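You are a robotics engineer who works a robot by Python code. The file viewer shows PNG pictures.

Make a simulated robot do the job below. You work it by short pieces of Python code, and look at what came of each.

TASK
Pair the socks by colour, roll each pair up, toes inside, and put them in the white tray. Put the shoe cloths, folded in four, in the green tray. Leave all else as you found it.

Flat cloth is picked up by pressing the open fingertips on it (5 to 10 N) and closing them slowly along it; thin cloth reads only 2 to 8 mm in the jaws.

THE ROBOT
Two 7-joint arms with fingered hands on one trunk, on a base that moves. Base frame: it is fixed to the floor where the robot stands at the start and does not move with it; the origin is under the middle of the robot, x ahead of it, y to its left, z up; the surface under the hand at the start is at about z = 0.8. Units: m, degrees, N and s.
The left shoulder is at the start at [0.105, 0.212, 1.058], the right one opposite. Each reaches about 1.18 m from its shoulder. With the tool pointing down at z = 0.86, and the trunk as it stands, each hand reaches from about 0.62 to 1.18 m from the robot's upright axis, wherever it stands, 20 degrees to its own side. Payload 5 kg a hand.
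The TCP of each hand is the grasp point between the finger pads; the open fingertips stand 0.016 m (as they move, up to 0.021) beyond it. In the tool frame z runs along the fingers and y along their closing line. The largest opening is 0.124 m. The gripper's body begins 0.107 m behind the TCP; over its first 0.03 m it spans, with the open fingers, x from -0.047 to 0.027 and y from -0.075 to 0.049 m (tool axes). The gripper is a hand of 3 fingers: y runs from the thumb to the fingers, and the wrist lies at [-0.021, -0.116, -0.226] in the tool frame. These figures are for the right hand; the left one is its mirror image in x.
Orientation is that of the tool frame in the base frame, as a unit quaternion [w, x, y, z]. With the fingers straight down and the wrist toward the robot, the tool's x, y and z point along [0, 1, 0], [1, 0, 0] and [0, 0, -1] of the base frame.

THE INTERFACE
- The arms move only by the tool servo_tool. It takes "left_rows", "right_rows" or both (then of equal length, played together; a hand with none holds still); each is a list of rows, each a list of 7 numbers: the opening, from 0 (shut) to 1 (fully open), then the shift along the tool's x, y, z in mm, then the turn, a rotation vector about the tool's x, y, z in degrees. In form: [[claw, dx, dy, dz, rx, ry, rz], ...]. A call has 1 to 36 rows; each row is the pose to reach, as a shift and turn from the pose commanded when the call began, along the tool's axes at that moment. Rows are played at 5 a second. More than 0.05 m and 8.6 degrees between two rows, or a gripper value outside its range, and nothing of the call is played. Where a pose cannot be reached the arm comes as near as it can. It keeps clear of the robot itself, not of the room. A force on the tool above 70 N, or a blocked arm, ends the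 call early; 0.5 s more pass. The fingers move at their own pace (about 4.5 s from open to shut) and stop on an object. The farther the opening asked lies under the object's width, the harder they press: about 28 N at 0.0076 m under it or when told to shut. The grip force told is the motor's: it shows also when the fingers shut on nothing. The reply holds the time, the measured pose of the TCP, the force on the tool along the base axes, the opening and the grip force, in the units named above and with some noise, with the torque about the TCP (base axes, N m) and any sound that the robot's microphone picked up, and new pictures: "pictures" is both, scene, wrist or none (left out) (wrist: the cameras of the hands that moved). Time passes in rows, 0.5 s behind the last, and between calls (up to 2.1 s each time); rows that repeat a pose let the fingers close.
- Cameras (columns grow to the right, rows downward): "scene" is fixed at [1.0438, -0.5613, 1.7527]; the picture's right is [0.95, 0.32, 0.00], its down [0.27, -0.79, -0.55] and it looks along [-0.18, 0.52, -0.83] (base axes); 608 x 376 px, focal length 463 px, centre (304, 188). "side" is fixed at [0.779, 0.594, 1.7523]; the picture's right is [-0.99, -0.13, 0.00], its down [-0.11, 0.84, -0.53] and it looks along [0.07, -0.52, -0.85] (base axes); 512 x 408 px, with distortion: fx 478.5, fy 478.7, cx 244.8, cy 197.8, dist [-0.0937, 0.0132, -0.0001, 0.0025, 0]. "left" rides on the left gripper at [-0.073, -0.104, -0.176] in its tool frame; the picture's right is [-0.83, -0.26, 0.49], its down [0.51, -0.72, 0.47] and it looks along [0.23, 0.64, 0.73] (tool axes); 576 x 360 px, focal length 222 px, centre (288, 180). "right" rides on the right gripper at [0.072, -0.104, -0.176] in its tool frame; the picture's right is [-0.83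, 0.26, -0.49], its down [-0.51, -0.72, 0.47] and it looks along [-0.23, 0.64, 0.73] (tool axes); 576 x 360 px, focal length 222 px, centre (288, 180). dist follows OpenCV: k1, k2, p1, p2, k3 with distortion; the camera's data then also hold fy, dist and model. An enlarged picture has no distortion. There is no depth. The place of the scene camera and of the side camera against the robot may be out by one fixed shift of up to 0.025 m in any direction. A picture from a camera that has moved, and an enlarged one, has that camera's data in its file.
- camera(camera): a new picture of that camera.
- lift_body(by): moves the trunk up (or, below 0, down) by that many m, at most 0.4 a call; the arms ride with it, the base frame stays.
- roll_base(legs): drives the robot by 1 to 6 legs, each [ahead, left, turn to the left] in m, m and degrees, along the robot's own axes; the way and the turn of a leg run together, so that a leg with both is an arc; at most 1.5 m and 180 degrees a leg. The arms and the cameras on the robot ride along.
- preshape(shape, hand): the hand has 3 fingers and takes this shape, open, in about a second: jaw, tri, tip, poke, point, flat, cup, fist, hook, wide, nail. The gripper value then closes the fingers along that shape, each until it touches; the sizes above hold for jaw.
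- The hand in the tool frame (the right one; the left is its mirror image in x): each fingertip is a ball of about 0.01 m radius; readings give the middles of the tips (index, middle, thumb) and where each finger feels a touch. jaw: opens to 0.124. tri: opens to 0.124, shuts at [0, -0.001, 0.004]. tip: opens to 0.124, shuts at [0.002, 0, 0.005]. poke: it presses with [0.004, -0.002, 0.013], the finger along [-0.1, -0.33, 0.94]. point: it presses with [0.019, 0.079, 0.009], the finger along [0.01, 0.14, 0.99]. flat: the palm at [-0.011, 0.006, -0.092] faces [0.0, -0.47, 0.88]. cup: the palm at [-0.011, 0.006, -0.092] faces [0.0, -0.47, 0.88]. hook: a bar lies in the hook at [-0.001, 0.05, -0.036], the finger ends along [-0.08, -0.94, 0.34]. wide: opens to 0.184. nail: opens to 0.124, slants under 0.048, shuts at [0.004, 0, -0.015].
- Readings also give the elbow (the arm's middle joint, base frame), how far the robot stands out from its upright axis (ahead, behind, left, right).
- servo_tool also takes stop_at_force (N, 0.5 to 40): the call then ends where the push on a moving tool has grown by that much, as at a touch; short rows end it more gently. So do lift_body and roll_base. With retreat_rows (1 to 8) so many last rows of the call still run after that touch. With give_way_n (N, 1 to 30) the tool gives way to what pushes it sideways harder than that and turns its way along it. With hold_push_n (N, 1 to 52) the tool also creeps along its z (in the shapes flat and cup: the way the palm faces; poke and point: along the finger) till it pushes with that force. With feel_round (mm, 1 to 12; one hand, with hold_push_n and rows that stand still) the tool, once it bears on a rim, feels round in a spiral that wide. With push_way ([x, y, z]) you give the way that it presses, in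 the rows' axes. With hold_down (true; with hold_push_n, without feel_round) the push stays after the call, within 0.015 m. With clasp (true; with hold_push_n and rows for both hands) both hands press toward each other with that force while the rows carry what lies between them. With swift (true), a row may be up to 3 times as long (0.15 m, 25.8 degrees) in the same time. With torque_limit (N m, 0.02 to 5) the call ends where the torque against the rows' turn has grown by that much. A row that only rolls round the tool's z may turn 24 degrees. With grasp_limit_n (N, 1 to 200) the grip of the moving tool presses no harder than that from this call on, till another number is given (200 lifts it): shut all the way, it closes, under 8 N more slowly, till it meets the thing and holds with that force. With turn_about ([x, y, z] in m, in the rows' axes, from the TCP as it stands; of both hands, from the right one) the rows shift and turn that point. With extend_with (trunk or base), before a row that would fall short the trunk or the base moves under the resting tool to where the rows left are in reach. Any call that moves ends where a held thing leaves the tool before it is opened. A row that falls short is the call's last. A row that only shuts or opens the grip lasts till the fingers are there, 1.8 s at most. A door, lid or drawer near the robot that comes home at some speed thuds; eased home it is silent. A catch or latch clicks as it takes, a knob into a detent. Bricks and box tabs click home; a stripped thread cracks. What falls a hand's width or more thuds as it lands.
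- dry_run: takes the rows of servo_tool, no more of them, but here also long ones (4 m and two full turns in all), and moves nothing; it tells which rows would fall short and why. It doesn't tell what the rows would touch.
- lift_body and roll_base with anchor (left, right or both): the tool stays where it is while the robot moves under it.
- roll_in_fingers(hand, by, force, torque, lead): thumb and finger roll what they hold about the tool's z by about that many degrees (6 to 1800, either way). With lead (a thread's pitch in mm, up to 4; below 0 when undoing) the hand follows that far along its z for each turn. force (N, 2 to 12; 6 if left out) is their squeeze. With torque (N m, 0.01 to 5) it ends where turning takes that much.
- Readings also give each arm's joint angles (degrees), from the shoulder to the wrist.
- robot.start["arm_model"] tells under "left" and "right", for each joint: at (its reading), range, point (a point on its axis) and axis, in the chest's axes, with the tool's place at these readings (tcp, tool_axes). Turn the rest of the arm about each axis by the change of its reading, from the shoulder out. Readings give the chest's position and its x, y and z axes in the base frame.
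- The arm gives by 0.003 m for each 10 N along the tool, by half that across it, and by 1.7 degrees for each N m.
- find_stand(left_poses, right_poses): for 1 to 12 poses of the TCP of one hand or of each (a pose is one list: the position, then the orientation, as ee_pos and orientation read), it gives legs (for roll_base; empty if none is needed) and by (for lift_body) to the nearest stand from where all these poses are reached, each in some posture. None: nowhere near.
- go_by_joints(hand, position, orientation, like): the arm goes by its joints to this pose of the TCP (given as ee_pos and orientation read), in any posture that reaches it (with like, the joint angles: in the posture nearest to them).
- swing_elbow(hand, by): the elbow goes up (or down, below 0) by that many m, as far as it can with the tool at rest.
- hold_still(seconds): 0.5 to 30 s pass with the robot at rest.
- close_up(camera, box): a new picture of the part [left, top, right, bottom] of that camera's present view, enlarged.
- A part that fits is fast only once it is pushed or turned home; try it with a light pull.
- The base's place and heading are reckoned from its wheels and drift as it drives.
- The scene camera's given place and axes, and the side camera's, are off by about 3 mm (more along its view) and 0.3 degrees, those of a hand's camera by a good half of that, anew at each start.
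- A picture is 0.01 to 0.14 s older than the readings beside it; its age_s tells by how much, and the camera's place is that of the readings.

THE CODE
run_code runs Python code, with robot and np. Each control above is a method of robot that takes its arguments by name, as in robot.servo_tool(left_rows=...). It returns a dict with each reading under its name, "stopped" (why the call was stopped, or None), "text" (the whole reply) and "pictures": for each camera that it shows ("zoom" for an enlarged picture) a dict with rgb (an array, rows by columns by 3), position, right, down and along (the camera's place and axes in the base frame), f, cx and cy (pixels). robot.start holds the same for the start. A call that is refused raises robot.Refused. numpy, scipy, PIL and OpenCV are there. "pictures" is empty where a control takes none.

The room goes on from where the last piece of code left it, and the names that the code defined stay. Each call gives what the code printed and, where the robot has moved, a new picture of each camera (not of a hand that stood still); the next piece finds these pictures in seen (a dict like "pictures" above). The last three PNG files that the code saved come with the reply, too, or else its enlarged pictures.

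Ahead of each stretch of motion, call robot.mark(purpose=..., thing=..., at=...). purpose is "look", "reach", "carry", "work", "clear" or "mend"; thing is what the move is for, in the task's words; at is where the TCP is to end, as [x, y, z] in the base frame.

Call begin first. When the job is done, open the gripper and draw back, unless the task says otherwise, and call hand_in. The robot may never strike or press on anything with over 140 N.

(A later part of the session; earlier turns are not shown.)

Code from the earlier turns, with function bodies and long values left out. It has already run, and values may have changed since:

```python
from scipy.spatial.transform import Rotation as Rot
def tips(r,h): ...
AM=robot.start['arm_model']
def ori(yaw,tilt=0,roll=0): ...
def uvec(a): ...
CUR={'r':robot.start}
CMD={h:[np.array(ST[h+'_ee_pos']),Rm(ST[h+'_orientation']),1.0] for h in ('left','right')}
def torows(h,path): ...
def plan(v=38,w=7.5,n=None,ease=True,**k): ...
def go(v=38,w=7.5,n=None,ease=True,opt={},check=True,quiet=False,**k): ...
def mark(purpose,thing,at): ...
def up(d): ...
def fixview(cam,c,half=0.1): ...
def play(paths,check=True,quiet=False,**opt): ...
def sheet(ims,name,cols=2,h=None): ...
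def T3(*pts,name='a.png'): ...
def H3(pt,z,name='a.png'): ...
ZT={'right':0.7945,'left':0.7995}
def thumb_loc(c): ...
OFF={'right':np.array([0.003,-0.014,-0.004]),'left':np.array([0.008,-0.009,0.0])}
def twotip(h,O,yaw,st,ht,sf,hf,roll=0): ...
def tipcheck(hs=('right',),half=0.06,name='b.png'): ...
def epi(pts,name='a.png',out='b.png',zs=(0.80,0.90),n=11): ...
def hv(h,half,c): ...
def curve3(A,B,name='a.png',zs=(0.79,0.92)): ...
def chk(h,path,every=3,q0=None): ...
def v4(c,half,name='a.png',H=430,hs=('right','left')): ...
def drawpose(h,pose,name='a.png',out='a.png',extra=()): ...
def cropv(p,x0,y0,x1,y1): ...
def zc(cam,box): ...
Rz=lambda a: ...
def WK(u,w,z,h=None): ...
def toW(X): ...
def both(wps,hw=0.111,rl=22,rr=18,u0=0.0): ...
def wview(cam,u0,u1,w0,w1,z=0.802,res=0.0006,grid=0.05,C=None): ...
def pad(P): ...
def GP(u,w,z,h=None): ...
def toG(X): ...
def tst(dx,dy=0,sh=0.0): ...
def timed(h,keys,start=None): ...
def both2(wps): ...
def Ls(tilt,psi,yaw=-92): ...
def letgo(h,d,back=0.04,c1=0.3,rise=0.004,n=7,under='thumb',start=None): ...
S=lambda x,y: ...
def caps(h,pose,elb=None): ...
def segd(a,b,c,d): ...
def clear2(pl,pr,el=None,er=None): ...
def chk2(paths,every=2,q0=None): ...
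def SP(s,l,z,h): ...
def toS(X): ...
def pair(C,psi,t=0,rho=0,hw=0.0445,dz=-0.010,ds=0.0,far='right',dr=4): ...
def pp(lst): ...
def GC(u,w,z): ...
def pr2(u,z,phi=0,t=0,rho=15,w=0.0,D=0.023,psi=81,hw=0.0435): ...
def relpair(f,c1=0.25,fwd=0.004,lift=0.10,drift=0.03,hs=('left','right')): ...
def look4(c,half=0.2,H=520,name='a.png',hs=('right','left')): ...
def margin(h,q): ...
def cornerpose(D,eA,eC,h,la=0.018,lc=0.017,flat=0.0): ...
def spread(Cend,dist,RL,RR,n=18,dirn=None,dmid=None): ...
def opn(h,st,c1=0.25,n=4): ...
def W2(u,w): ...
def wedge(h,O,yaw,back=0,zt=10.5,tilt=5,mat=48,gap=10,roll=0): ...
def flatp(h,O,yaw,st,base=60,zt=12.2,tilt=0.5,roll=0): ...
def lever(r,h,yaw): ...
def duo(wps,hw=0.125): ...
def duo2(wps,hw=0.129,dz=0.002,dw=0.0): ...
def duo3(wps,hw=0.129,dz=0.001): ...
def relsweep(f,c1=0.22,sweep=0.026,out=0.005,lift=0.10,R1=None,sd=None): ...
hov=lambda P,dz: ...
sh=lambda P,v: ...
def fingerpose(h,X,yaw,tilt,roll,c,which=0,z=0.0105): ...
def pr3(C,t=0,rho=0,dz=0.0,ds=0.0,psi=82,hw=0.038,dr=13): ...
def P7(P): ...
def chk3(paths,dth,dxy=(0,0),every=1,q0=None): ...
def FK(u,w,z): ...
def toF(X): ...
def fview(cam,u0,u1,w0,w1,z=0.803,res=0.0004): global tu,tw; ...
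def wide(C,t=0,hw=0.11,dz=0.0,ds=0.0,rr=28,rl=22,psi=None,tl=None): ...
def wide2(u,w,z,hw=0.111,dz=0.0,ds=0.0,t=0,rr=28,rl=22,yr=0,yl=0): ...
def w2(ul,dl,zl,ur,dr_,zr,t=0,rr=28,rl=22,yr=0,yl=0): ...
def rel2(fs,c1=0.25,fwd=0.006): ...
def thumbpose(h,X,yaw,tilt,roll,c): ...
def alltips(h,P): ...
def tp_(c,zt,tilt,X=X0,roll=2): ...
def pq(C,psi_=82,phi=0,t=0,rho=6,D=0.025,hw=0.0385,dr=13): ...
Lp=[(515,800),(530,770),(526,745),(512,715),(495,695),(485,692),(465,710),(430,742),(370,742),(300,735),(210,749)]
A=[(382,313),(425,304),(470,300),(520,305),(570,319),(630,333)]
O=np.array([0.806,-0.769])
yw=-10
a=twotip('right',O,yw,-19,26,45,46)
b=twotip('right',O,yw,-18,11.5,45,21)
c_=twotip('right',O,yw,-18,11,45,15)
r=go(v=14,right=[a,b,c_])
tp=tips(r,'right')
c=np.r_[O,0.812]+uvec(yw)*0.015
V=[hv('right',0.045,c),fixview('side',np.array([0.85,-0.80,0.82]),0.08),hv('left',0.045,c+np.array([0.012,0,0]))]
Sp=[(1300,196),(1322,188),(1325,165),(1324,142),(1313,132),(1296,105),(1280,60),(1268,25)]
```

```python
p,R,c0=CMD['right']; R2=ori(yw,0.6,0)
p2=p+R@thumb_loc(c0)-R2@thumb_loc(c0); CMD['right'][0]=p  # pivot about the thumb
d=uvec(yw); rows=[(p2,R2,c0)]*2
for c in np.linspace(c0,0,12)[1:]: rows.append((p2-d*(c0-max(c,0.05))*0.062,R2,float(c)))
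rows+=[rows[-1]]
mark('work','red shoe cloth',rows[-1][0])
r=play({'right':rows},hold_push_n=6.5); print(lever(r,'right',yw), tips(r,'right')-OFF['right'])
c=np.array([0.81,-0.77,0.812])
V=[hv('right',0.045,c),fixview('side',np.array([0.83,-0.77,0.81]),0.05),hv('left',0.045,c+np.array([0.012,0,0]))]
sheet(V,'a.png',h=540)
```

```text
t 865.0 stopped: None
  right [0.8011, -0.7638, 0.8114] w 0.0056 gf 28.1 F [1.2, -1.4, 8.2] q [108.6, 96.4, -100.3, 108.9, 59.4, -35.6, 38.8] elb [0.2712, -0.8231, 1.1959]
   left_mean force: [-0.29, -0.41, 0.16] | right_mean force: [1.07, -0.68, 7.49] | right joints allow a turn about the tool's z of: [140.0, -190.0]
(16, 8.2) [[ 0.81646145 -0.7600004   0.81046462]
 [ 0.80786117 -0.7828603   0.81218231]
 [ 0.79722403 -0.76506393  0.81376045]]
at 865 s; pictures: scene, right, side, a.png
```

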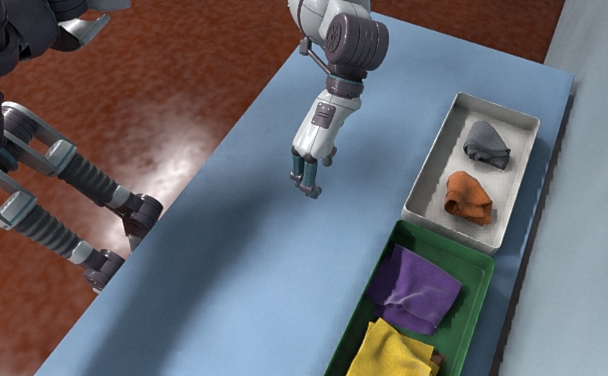

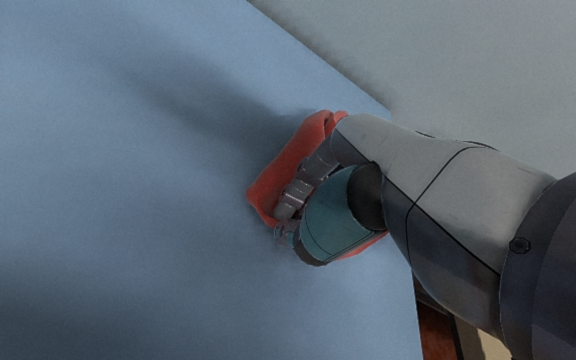

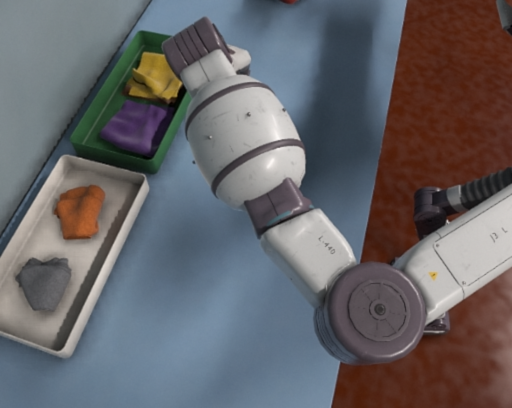

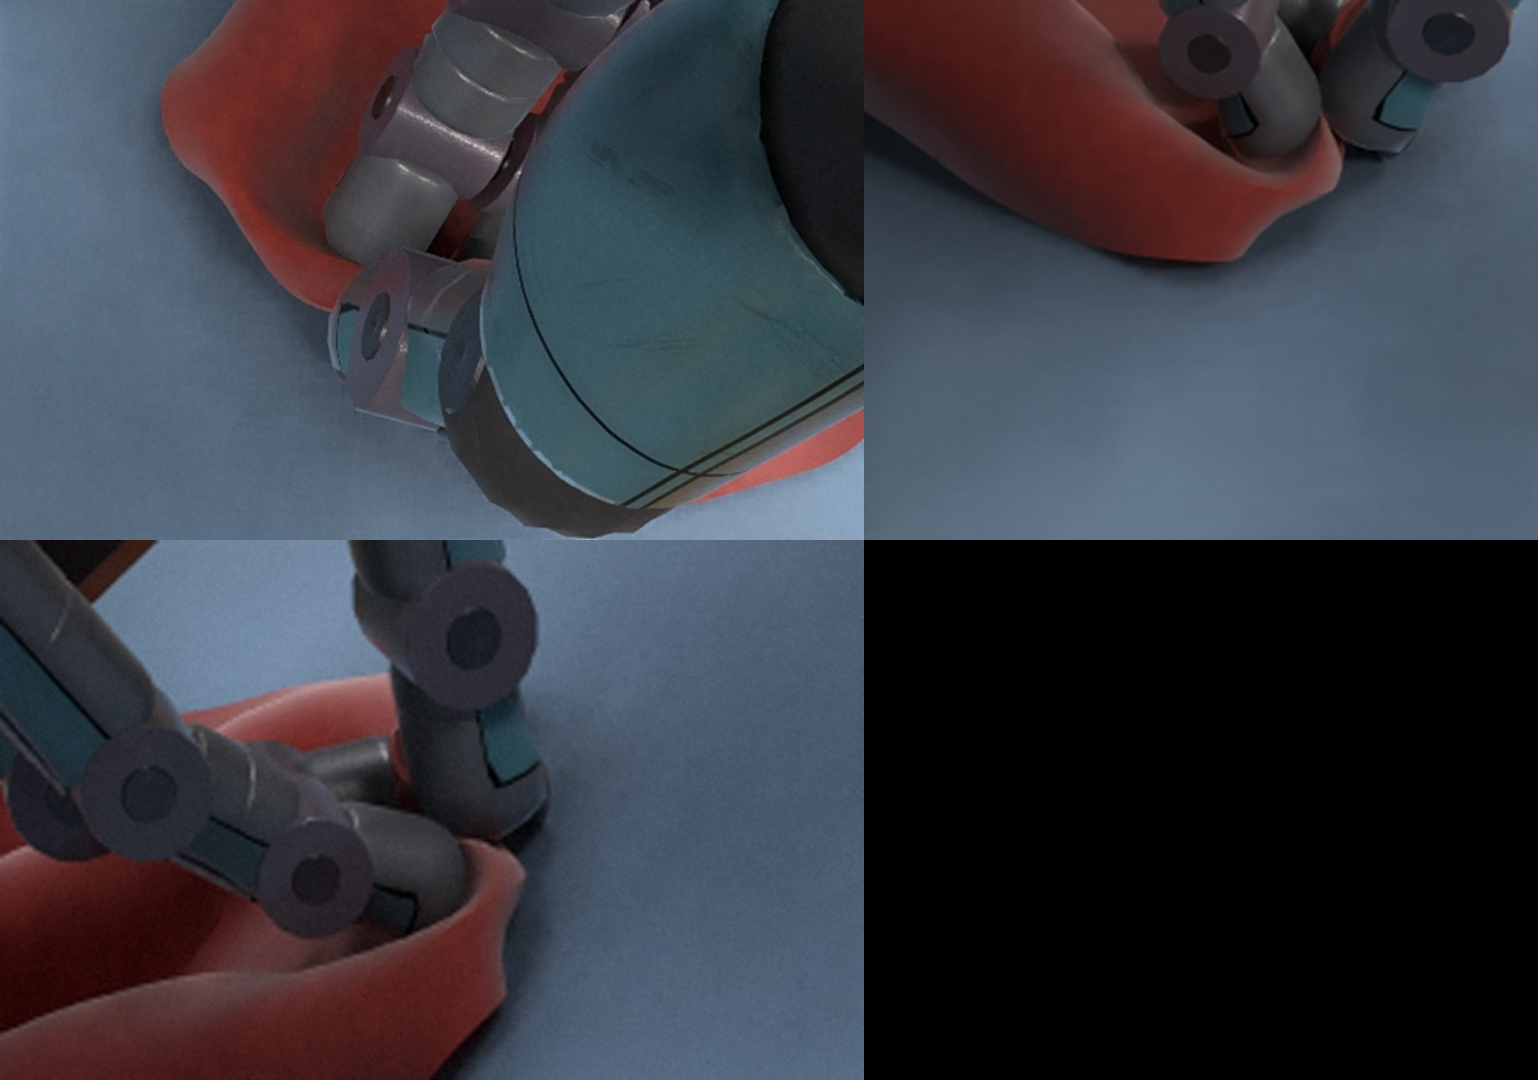

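```python
pm=np.array(CUR['r']['right_ee_pos']); R=CMD['right'][1]
rows=[(pm+up(0.001),R,0),(pm+up(0.005),R,0),(pm+up(0.014)+d*0.002,R,0),(pm+up(0.03)+d*0.006+np.array([0,0.003,0]),R,0),(pm+up(0.05)+d*0.012+np.array([0,0.009,0]),R,0),(pm+up(0.068)+d*0.017+np.array([0,0.016,0]),R,0),(pm+up(0.078)+d*0.02+np.array([0,0.022,0]),R,0)]
mark('carry','red shoe cloth',rows[-1][0])
r=play({'right':rows})
c=rows[-1][0]-OFF['right']-up(0.03)
V=[hv('right',0.07,c),fixview('side',np.array([0.83,-0.77,0.83]),0.07),hv('left',0.09,c+np.array([0.03,0,0]))]
sheet(V,'a.png',h=540)
```

```text
t 866.8 stopped: None
  right [0.8197, -0.7459, 0.8887] w 0.0043 gf 27.9 F [-0.1, -0.2, -0.2] q [110.6, 96.5, -92.2, 111.5, 65.6, -45.7, 35.2] elb [0.2721, -0.823, 1.1999]
   right joints allow a turn about the tool's z of: [140.0, -190.0]
at 867 s; pictures: scene, right, side, a.png
```

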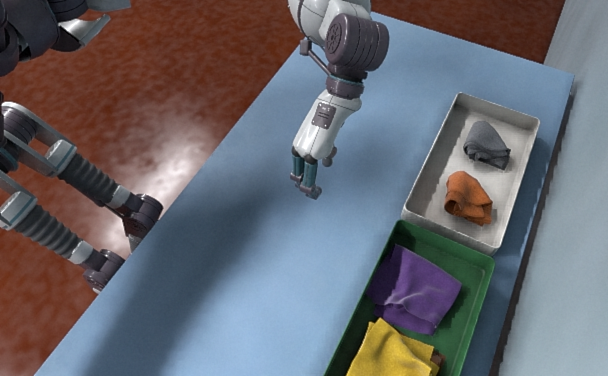

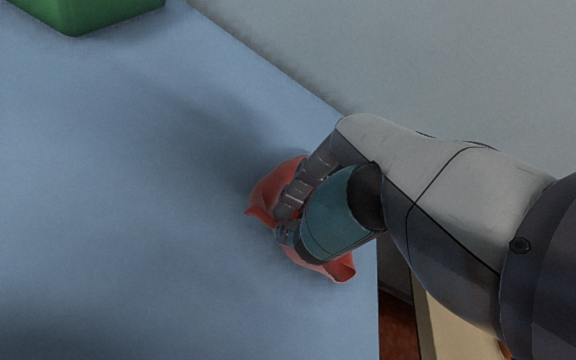

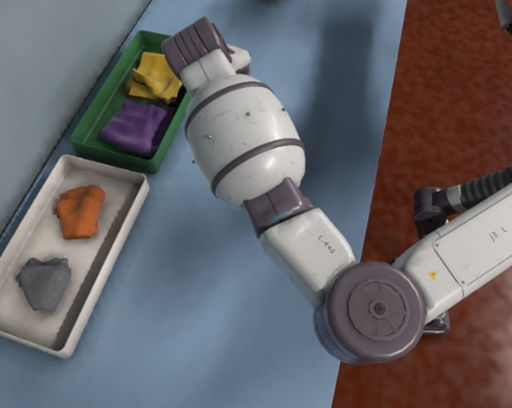

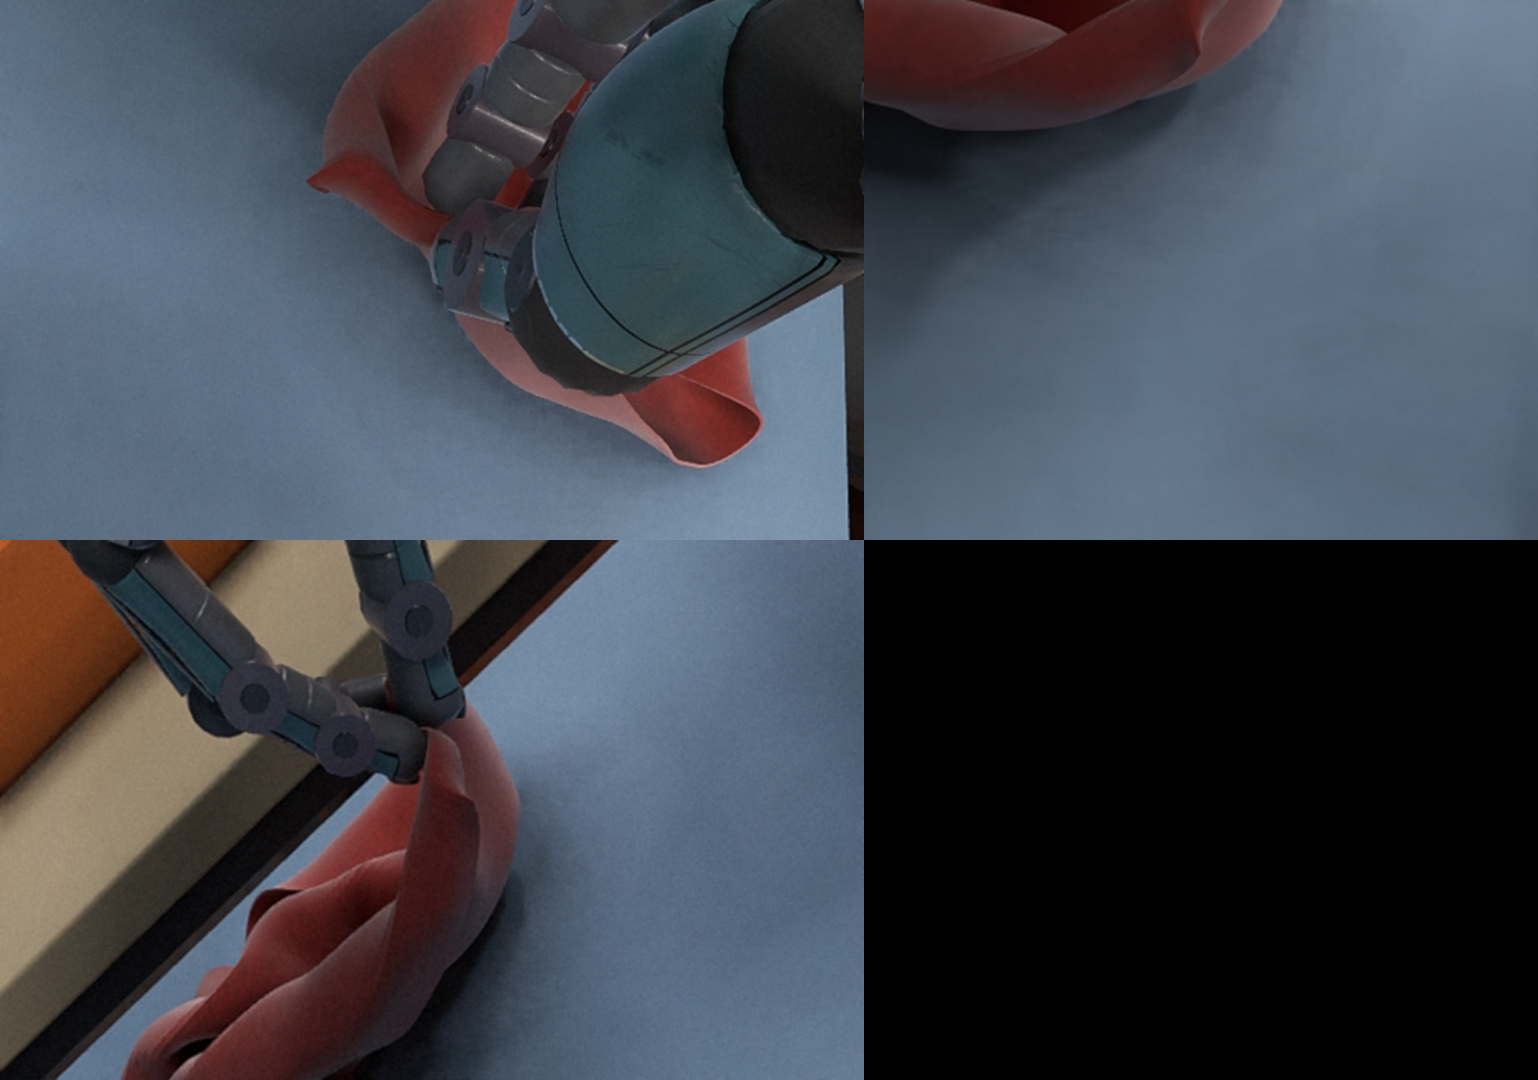

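```python
HG=np.array([0.86,-0.33,1.235])+OFF['right']
P=plan(v=32,right=[(np.array([0.845,-0.68,1.02]),ori(-8,2,0),0),(np.array([0.86,-0.52,1.18]),ori(-3,5,0),0),(HG,ori(0,8,0),0)])
print(len(P['right'])); q=chk2(P,every=4)
mark('carry','red shoe cloth',HG)
r=play(P)
V=look4(HG-up(0.22),0.22,H=520)
```

```text
20
0 (np.float64(0.512), 3, 8) {'left': (0, 0, 100), 'right': (0, 0, 111)}
4 (np.float64(0.473), 3, 8) {'left': (0, 0, 100), 'right': (0, 0, 115)}
8 (np.float64(0.436), 3, 8) {'left': (0, 0, 100), 'right': (0, 0, 119)}
12 (np.float64(0.361), 5, 2) {'left': (0, 0, 100), 'right': (0, 0, 122)}
16 (np.float64(0.26), 6, 2) {'left': (0, 0, 100), 'right': (0, 0, 125)}
19 (np.float64(0.206), 6, 2) {'left': (0, 0, 100), 'right': (0, 0, 125)}
{'left': array([114.,  44., -75., 101., 110., -71., -47.]), 'right': array([134.,  58., -72., 126.,  73., -92.,  65.])}
t 871.3 stopped: None
  right [0.8574, -0.3271, 1.2316] w 0.0043 gf 27.8 F [0.0, -0.4, -0.1] q [136.3, 58.3, -73.9, 126.0, 73.2, -91.2, 65.1] elb [0.557, -0.7351, 1.286]
   right joints allow a turn about the tool's z of: [110.0, -220.0]
at 872 s; pictures: scene, right, side, a.png
```

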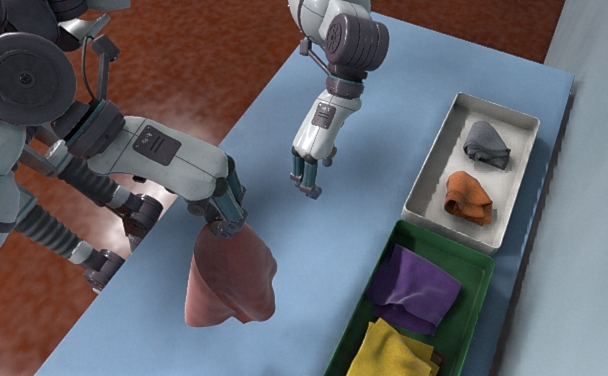

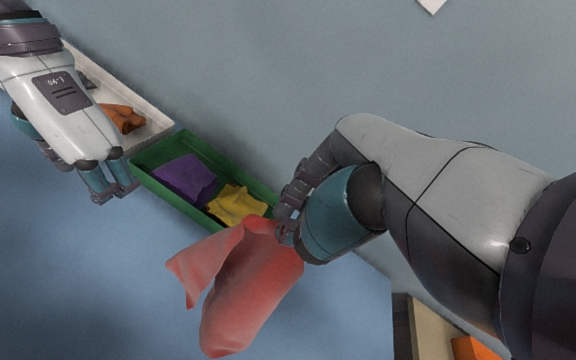

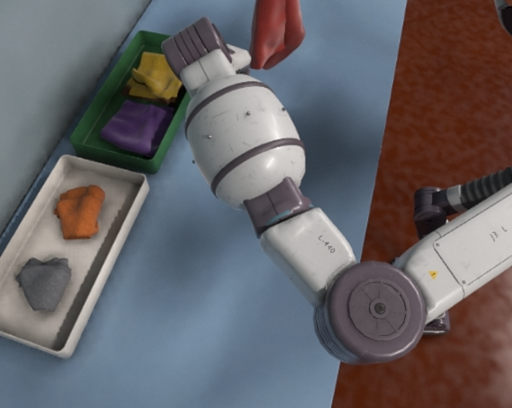

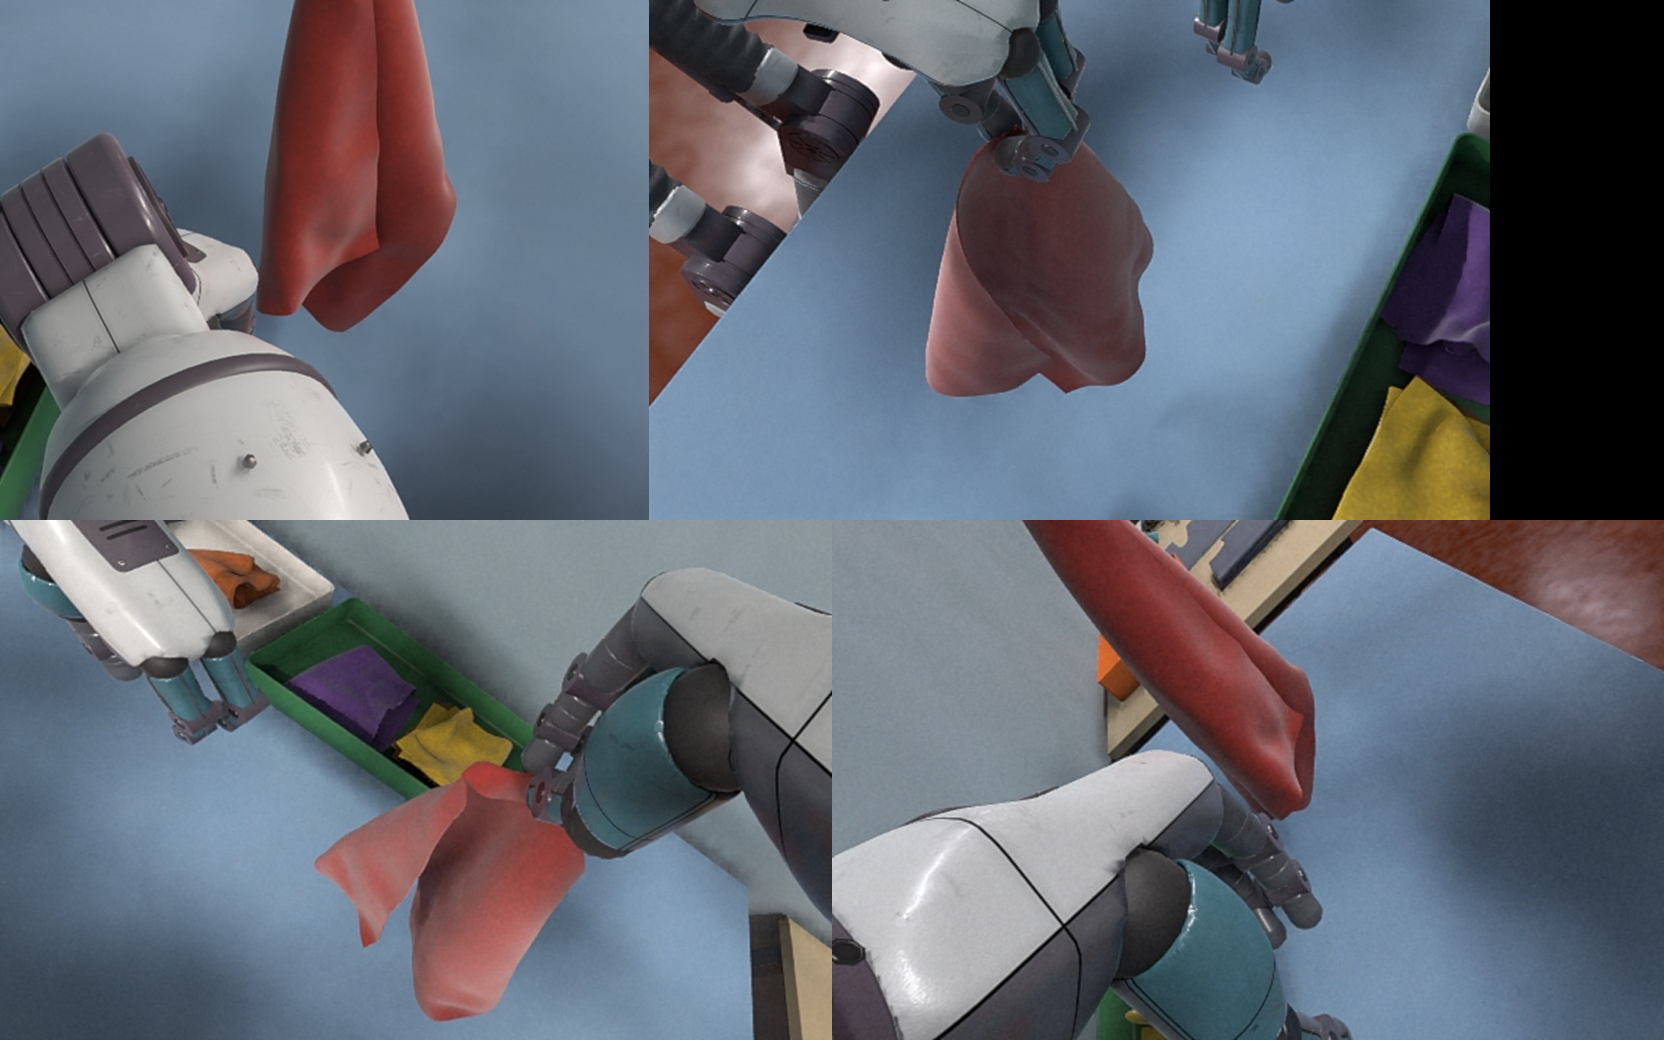

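```python
c=np.array([0.86,-0.32,1.0])
V=[fixview('side',c,0.13),fixview('scene',c+up(0.05),0.11),hv('right',0.15,c),hv('left',0.2,c+up(0.03))]
sheet(V,'a.png',h=560)
c2=np.array([0.86,-0.32,1.21])
sheet([fixview('scene',c2,0.045),hv('right',0.05,c2),hv('left',0.07,c2)],'b.png',h=480)
```

```text
at 876 s; pictures: a.png, b.png
```

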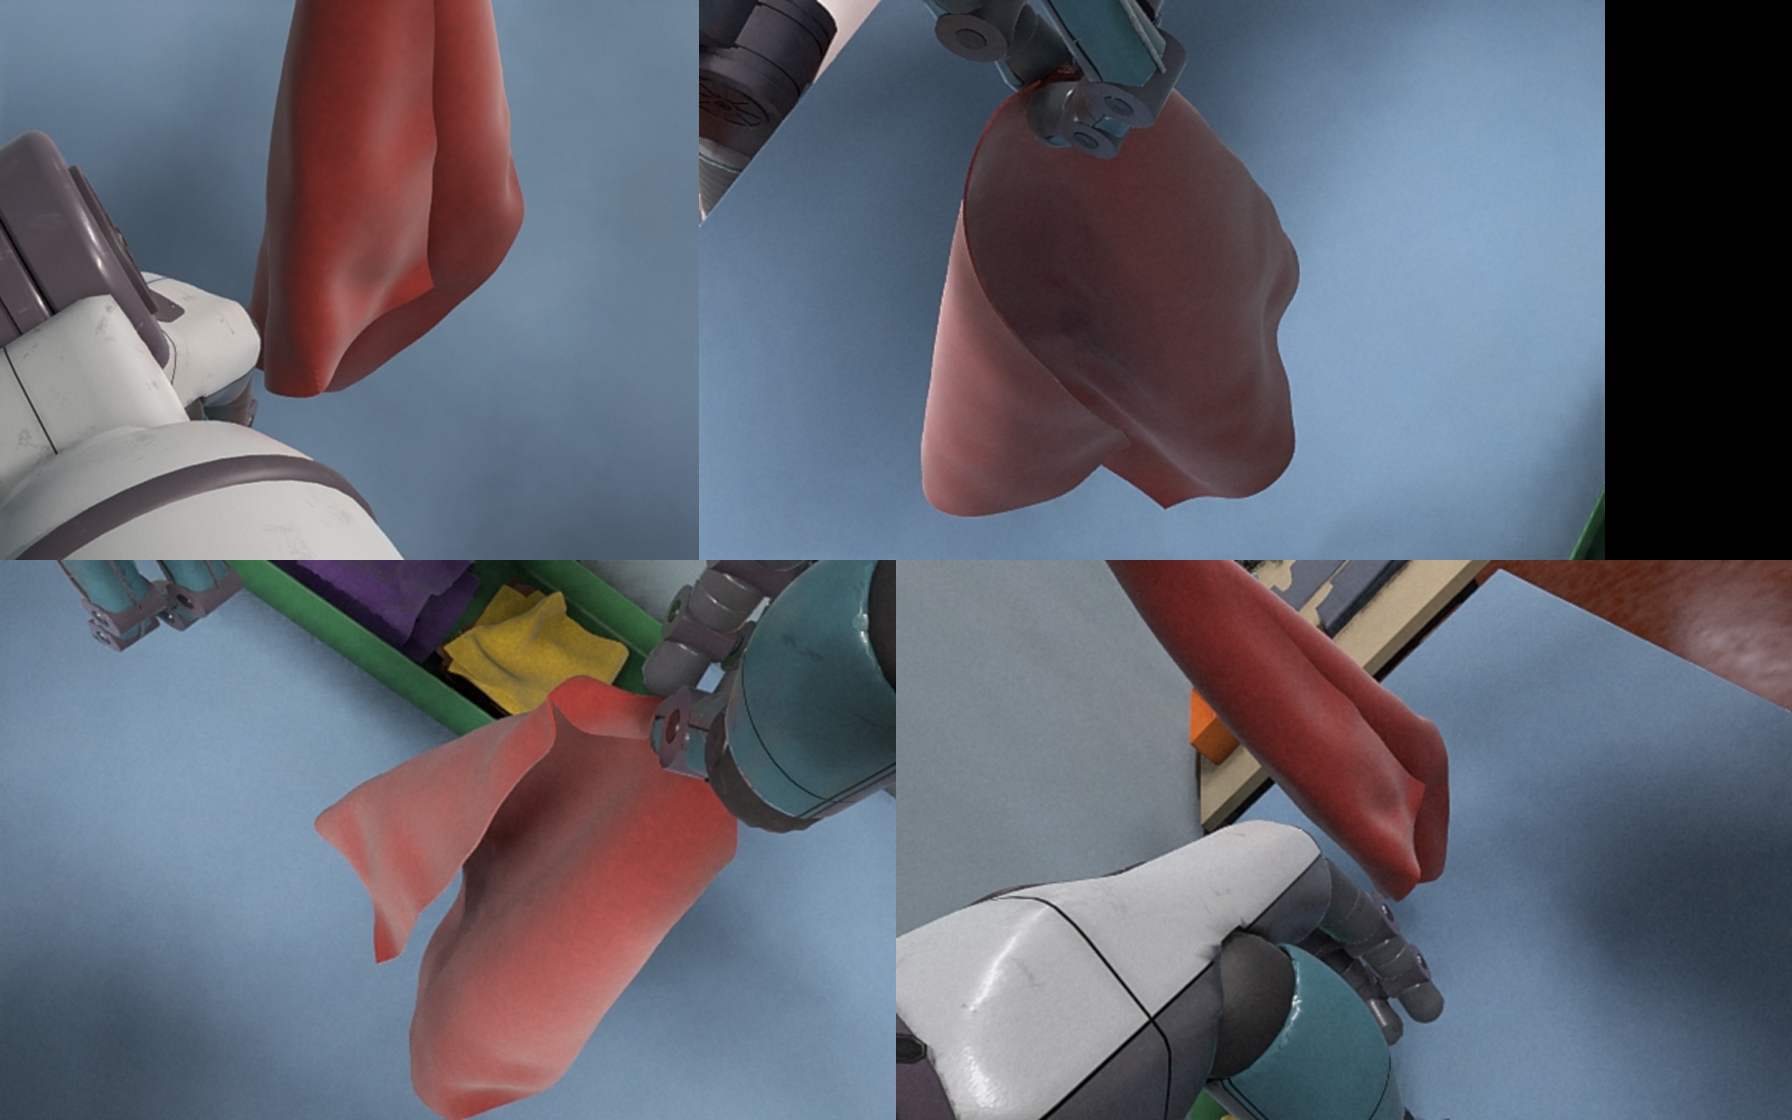

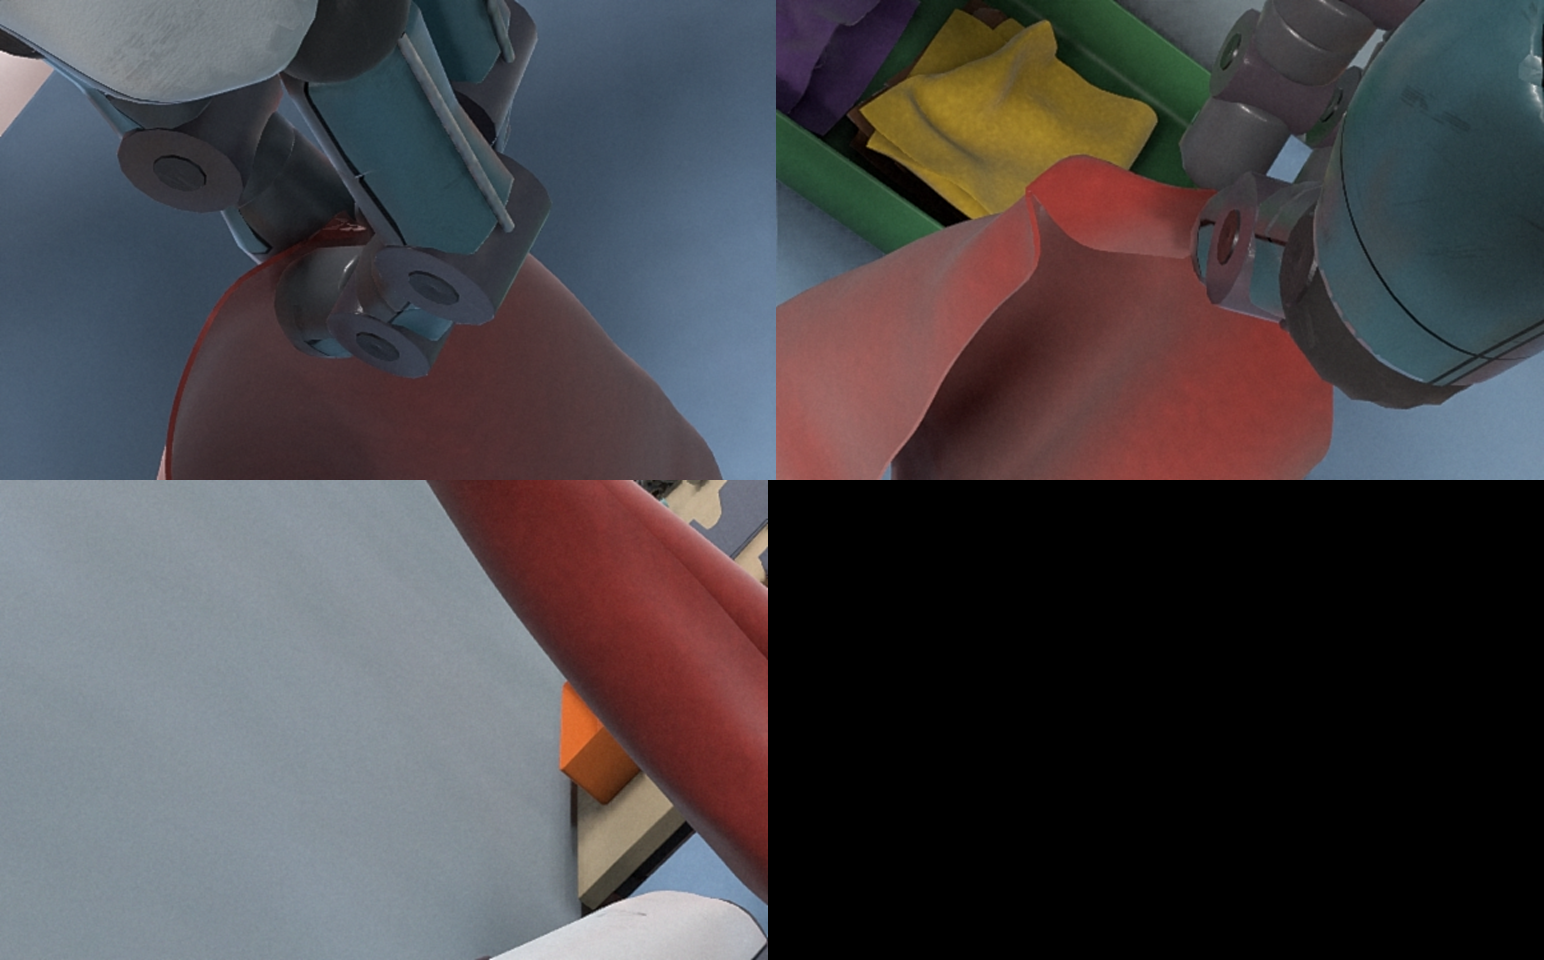

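```python
print('B',T3((433,288),(380,962),(1423,783)))
print('B fold',T3((320,392),(316,823),(1417,880)))
print('low',T3((1165,507),(262,368)),T3((1128,436),(262,368)))
print('belly',T3((523,210),(450,1118)),T3((523,210),(930,500)),T3((1447,760),(523,210)))
print('side edge B->A'); curve3([(429,240),(436,150),(435,60),(435,5)],[(398,955),(420,915),(460,870),(490,820),(520,775),(552,745),(553,705)],zs=(0.9,1.25))
print('bottom edge'); curve3([(390,310),(350,345),(325,388),(290,396),(268,390)],[(380,962),(372,900),(345,860),(316,828)],zs=(0.85,1.1))
for pt in [(1165,507),(1128,436),(1290,450),(1295,265),(960,515)]: print(pt,[H3(pt,z)[:2].tolist() for z in (0.87,0.92,0.97,1.02)])
print('A',[H3((1030,195),z,name='b.png') for z in (1.2,1.21,1.22,1.23,1.24)])
```

```text
B (array([ 0.8233, -0.3064,  0.9813]), array([0.0065, 0.0013, 0.0053]))
B fold (array([ 0.8722, -0.241 ,  0.9712]), array([0.0088, 0.0031, 0.0061]))
low (array([ 0.8834, -0.3549,  0.8868]), array([0.0215, 0.0215])) (array([ 0.871 , -0.3343,  0.9109]), array([0.0318, 0.0318]))
belly (array([ 0.7774, -0.368 ,  0.9837]), array([0.0009, 0.0009])) (array([ 0.7802, -0.4055,  0.9528]), array([0.0026, 0.0026])) (array([ 0.772 , -0.5669,  0.8219]), array([0.004, 0.004]))
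side edge B->A
(429, 240) [([0.821, -0.308, 1.01], 5.6)]
(436, 150) [([0.821, -0.302, 1.064], 0.6)]
(435, 60) [([0.825, -0.301, 1.111], 0.6)]
(435, 5) [([0.827, -0.299, 1.138], 0.6)]
bottom edge
(390, 310) [([0.836, -0.299, 0.974], 0.9), ([0.836, -0.298, 0.975], 0.8)]
(350, 345) [([0.854, -0.29, 0.958], 0.4)]
(325, 388) [([0.865, -0.288, 0.931], 0.5), ([0.865, -0.287, 0.932], 0.1), ([0.865, -0.286, 0.933], 0.7)]
(290, 396) [([0.878, -0.243, 0.966], 5.6)]
(268, 390) [([0.888, -0.244, 0.967], 27.4)]
(1165, 507) [[0.8583, -0.3553], [0.8698, -0.368], [0.8813, -0.3807], [0.8929, -0.3934]]
(1128, 436) [[0.8286, -0.3298], [0.8418, -0.344], [0.855, -0.3581], [0.8683, -0.3723]]
(1290, 450) [[0.9034, -0.3117], [0.9123, -0.3269], [0.9213, -0.3421], [0.9302, -0.3572]]
(1295, 265) [[0.8722, -0.223], [0.883, -0.2433], [0.8937, -0.2635], [0.9044, -0.2838]]
(960, 515) [[0.7702, -0.389], [0.7868, -0.3998], [0.8033, -0.4105], [0.8199, -0.4213]]
A [array([ 0.8618, -0.2927,  1.2   ]), array([ 0.8551, -0.2909,  1.21  ]), array([ 0.8483, -0.2891,  1.22  ]), array([ 0.8416, -0.2874,  1.23  ]), array([ 0.8349, -0.2856,  1.24  ])]
at 876 s; pictures: none, as the robot has not moved
```

```python
c=np.array([0.84,-0.31,0.99])
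V=[fixview('side',c,0.07),fixview('scene',c,0.09),hv('right',0.07,c),hv('left',0.08,c)]
sheet(V,'a.png',h=500)
def airpose(P,az,dip,c,spin=0):
    z=np.array([np.cos(np.radians(dip))*np.cos(np.radians(az)),np.cos(np.radians(dip))*np.sin(np.radians(az)),-np.sin(np.radians(dip))])
    x=np.array([0,0,1.0])-z*z[2]; x/=np.linalg.norm(x); R=np.column_stack([x,np.cross(z,x),z])@Rot.from_euler('z',spin,degrees=True).as_matrix()
    return (np.array(P)+OFF['left'],R,c)
Hr=CMD['right'][0]-OFF['right']; B0=np.array([0.822,-0.305,0.985])
for sh,dl in [((0,0,0),0),((0.06,0.08,0),-15),((0.08,0.12,0),-25)]:
    B1=Hr+np.array(sh)+Rz(dl)@(B0-Hr)
    G=airpose(B1+up(0.012)+uvec(dl)*0.018,dl,25,0.25); pre=(G[0]-G[1][:,2]*0.07,G[1],0.25)
    P=plan(v=32,left=[(pre[0]+np.array([-0.03,0.09,0.02]),ori(-95+dl,0,45),0.3),pre,G],right=[(CMD['right'][0]+np.array(sh),ori(dl,8,0),0)])
    print(sh,dl,len(P['left'])); q=chk2(P,every=5); print(robot.dry_run(**{h+'_rows':torows(h,p) for h,p in P.items()})['text'].split('\n')[0])
print(np.array(AM['left']['range']).T, np.array(AM['right']['range']).T)
```

```text
(0, 0, 0) 0 15
0 (np.float64(0.201), 6, 2) {'left': (0, 0, 102), 'right': (0, 0, 126)}
5 (np.float64(0.172), 5, 0) {'left': (0, 0, 138), 'right': (0, 0, 126)}
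10 (np.float64(0.167), 5, 0) {'left': (0, 0, 140), 'right': (0, 0, 126)}
14 (np.float64(0.157), 6, 0) {'left': (0, 0, 132), 'right': (0, 0, 126)}
{'left': array([113.,  26., -96., 133.,   9., -68.,  10.]), 'right': array([136.,  58., -74., 126.,  73., -91.,  65.])}
left hand would fall short: row 9 (row 9: joint 4 at its end (1 is at the shoulder); short by 0.027 m and 7.0 degrees; another posture of the arm reaches the last pose; with extend_with the robot looks for a place from which the rows are in reach)
(0.06, 0.08, 0) -15 13
0 (np.float64(0.202), 6, 2) {'left': (0, 0, 102), 'right': (0, 0, 126)}
5 (np.float64(0.186), 5, 0) {'left': (0, 0, 133), 'right': (0, 0, 122)}
10 (np.float64(0.162), 6, 0) {'left': (0, 0, 131), 'right': (0, 0, 117)}
12 (np.float64(0.157), 6, 0) {'left': (0, 0, 127), 'right': (0, 0, 116)}
{'left': array([ 96.,  43., -75., 128.,  33., -39., -30.]), 'right': array([ 138.,   42.,  -79.,  116.,   66., -102.,   82.])}
every row is in reach
(0.08, 0.12, 0) -25 14
0 (np.float64(0.204), 6, 2) {'left': (0, 0, 102), 'right': (0, 0, 125)}
5 (np.float64(0.201), 5, 0) {'left': (0, 0, 123), 'right': (0, 0, 121)}
10 (np.float64(0.164), 5, 0) {'left': (0, 0, 129), 'right': (0, 0, 113)}
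13 (np.float64(0.157), 6, 0) {'left': (0, 0, 121), 'right': (0, 0, 110)}
{'left': array([ 96.,  50., -73., 121.,  67., -27., -64.]), 'right': array([ 139.,   34.,  -81.,  110.,   65., -109.,   92.])}
every row is in reach
[[ -66.  -23. -147.    2. -164. -115. -172.]
 [ 170.  147.  147.  144.  164.  115.  172.]] [[ -66.  -23. -147.    2. -164. -115. -172.]
 [ 170.  147.  147.  144.  164.  115.  172.]]
at 876 s; pictures: scene, side, a.png
```

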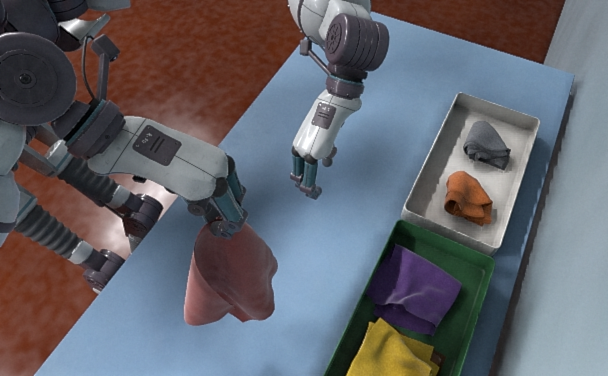

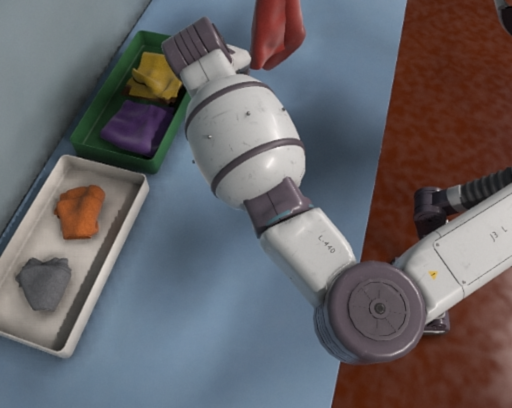

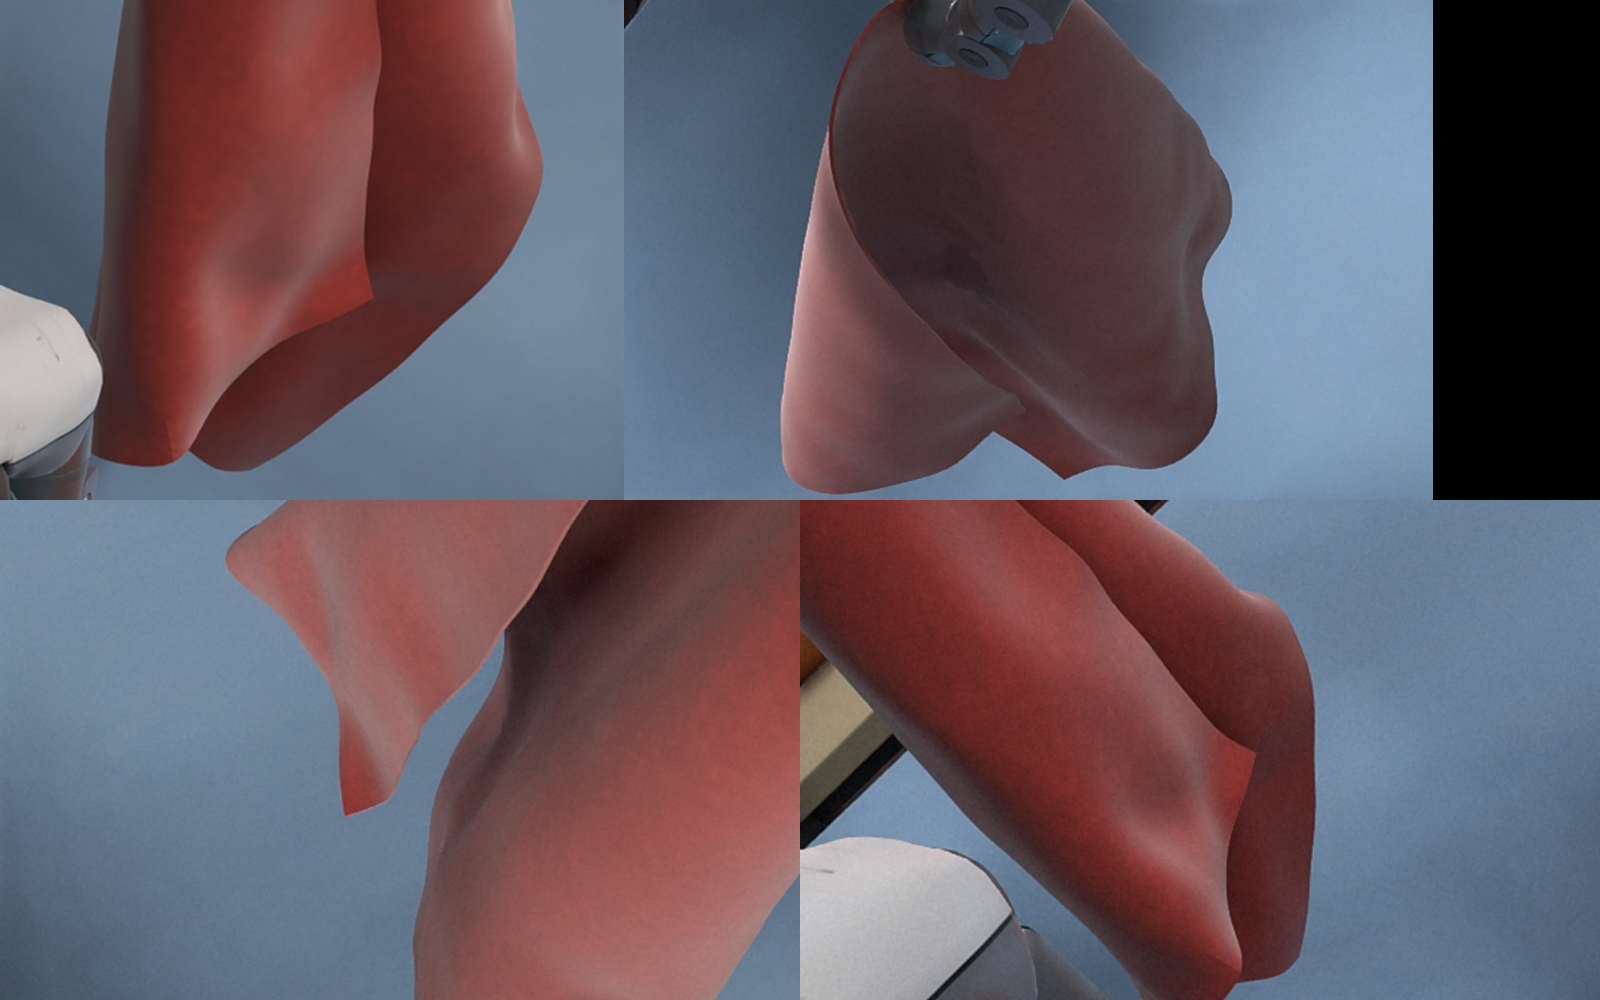

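```python
print('B',T3((372,297),(346,815)),T3((372,297),(1256,753)))
print('side edge'); curve3([(366,262),(364,220),(370,150),(380,60),(378,5)],[(346,815),(385,802),(400,780),(425,722),(470,680),(505,628),(545,570),(583,505)],zs=(0.93,1.2))
print('bottom edge'); curve3([(340,312),(290,336),(240,378),(205,425),(185,455)],[(346,815),(340,760),(338,700),(320,655),(280,610),(235,575),(226,560)],zs=(0.88,1.05))
print('belly',T3((542,170),(790,480)))
print('fold',T3((140,466),(1215,400)))
```

```text
B (array([ 0.8217, -0.3053,  0.9801]), array([0.0013, 0.0013])) (array([ 0.8235, -0.3262,  0.9634]), array([0.0028, 0.0028]))
side edge
(366, 262) [([0.823, -0.308, 0.99], 0.7)]
(364, 220) [([0.825, -0.311, 1.002], 0.5)]
(370, 150) [([0.825, -0.308, 1.029], 0.8)]
(380, 60) [([0.824, -0.303, 1.063], 0.6)]
(378, 5) [([0.826, -0.302, 1.081], 0.8)]
bottom edge
(340, 312) [([0.829, -0.302, 0.975], 0.6)]
(290, 336) [([0.843, -0.294, 0.972], 0.6)]
(240, 378) [([0.857, -0.287, 0.961], 0.5)]
(205, 425) [([0.866, -0.281, 0.946], 0.6)]
(185, 455) [([0.871, -0.278, 0.937], 0.9), ([0.871, -0.276, 0.939], 0.4)]
belly (array([ 0.7776, -0.4053,  0.9481]), array([0.0036, 0.0036]))
fold (array([ 0.8973, -0.313 ,  0.8952]), array([0.0091, 0.0091]))
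at 876 s; pictures: none, as the robot has not moved
```

```python
sh=np.array([0.06,0.08,0.0]); dl=-15
G0=np.array([0.841,-0.300,0.993]); G1=Hr+sh+Rz(dl)@(G0-Hr); print(G1)
G=airpose(G1,dl+2,24,0.25); pre=(G[0]-G[1][:,2]*0.085,G[1],0.25)
P=plan(n=16,left=[(pre[0]+np.array([0.0,0.085,0.015]),ori(-102,0,42),0.3),pre],right=[(CMD['right'][0]+sh,ori(dl,8,0),0)])
q=chk2(P,every=3)
for a,b in list(zip(P['left'],P['right']))[::3]: print((a[0]-b[0]).round(3))
mark('reach','red shoe cloth',G[0])
r=play(P)
c=G1
V=[fixview('side',c,0.08),fixview('scene',c,0.1),hv('right',0.09,c),hv('left',0.07,c)]
sheet(V,'a.png',h=500)
```

```text
[ 0.90941742 -0.21626336  0.993     ]
0 (np.float64(0.203), 6, 2) {'left': (0, 0, 101), 'right': (0, 0, 126)}
3 (np.float64(0.186), 6, 2) {'left': (0, 0, 115), 'right': (0, 0, 124)}
6 (np.float64(0.176), 5, 0) {'left': (0, 0, 127), 'right': (0, 0, 122)}
9 (np.float64(0.169), 5, 0) {'left': (0, 0, 134), 'right': (0, 0, 120)}
12 (np.float64(0.165), 5, 0) {'left': (0, 0, 138), 'right': (0, 0, 118)}
15 (np.float64(0.176), 5, 0) {'left': (0, 0, 139), 'right': (0, 0, 116)}
{'left': array([ 97.,  48., -75., 140.,  27., -47., -21.]), 'right': array([ 138.,   42.,  -79.,  116.,   66., -102.,   82.])}
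[ 0.054  0.258 -0.207]
[ 0.003  0.238 -0.195]
[-0.043  0.207 -0.188]
[-0.067  0.17  -0.186]
[-0.08   0.107 -0.193]
[-0.088  0.061 -0.201]
t 879.9 stopped: None
  left [0.8299, -0.1854, 1.0299] w 0.0319 gf 0.0 F [0.3, -1.3, -1.1] q [96.8, 47.5, -74.6, 139.6, 26.8, -46.7, -20.8] elb [0.6231, 0.4071, 1.0692]
  right [0.9167, -0.2469, 1.2311] w 0.0043 gf 28.6 F [0.1, -0.4, -0.3] q [137.1, 42.0, -78.4, 116.7, 65.9, -102.1, 82.1] elb [0.652, -0.6401, 1.317]
   left joints allow a turn about the tool's z of: [230.0, -220.0] | right joints allow a turn about the tool's z of: [110.0, -230.0]
at 880 s; pictures: scene, right, left, side, a.png
```

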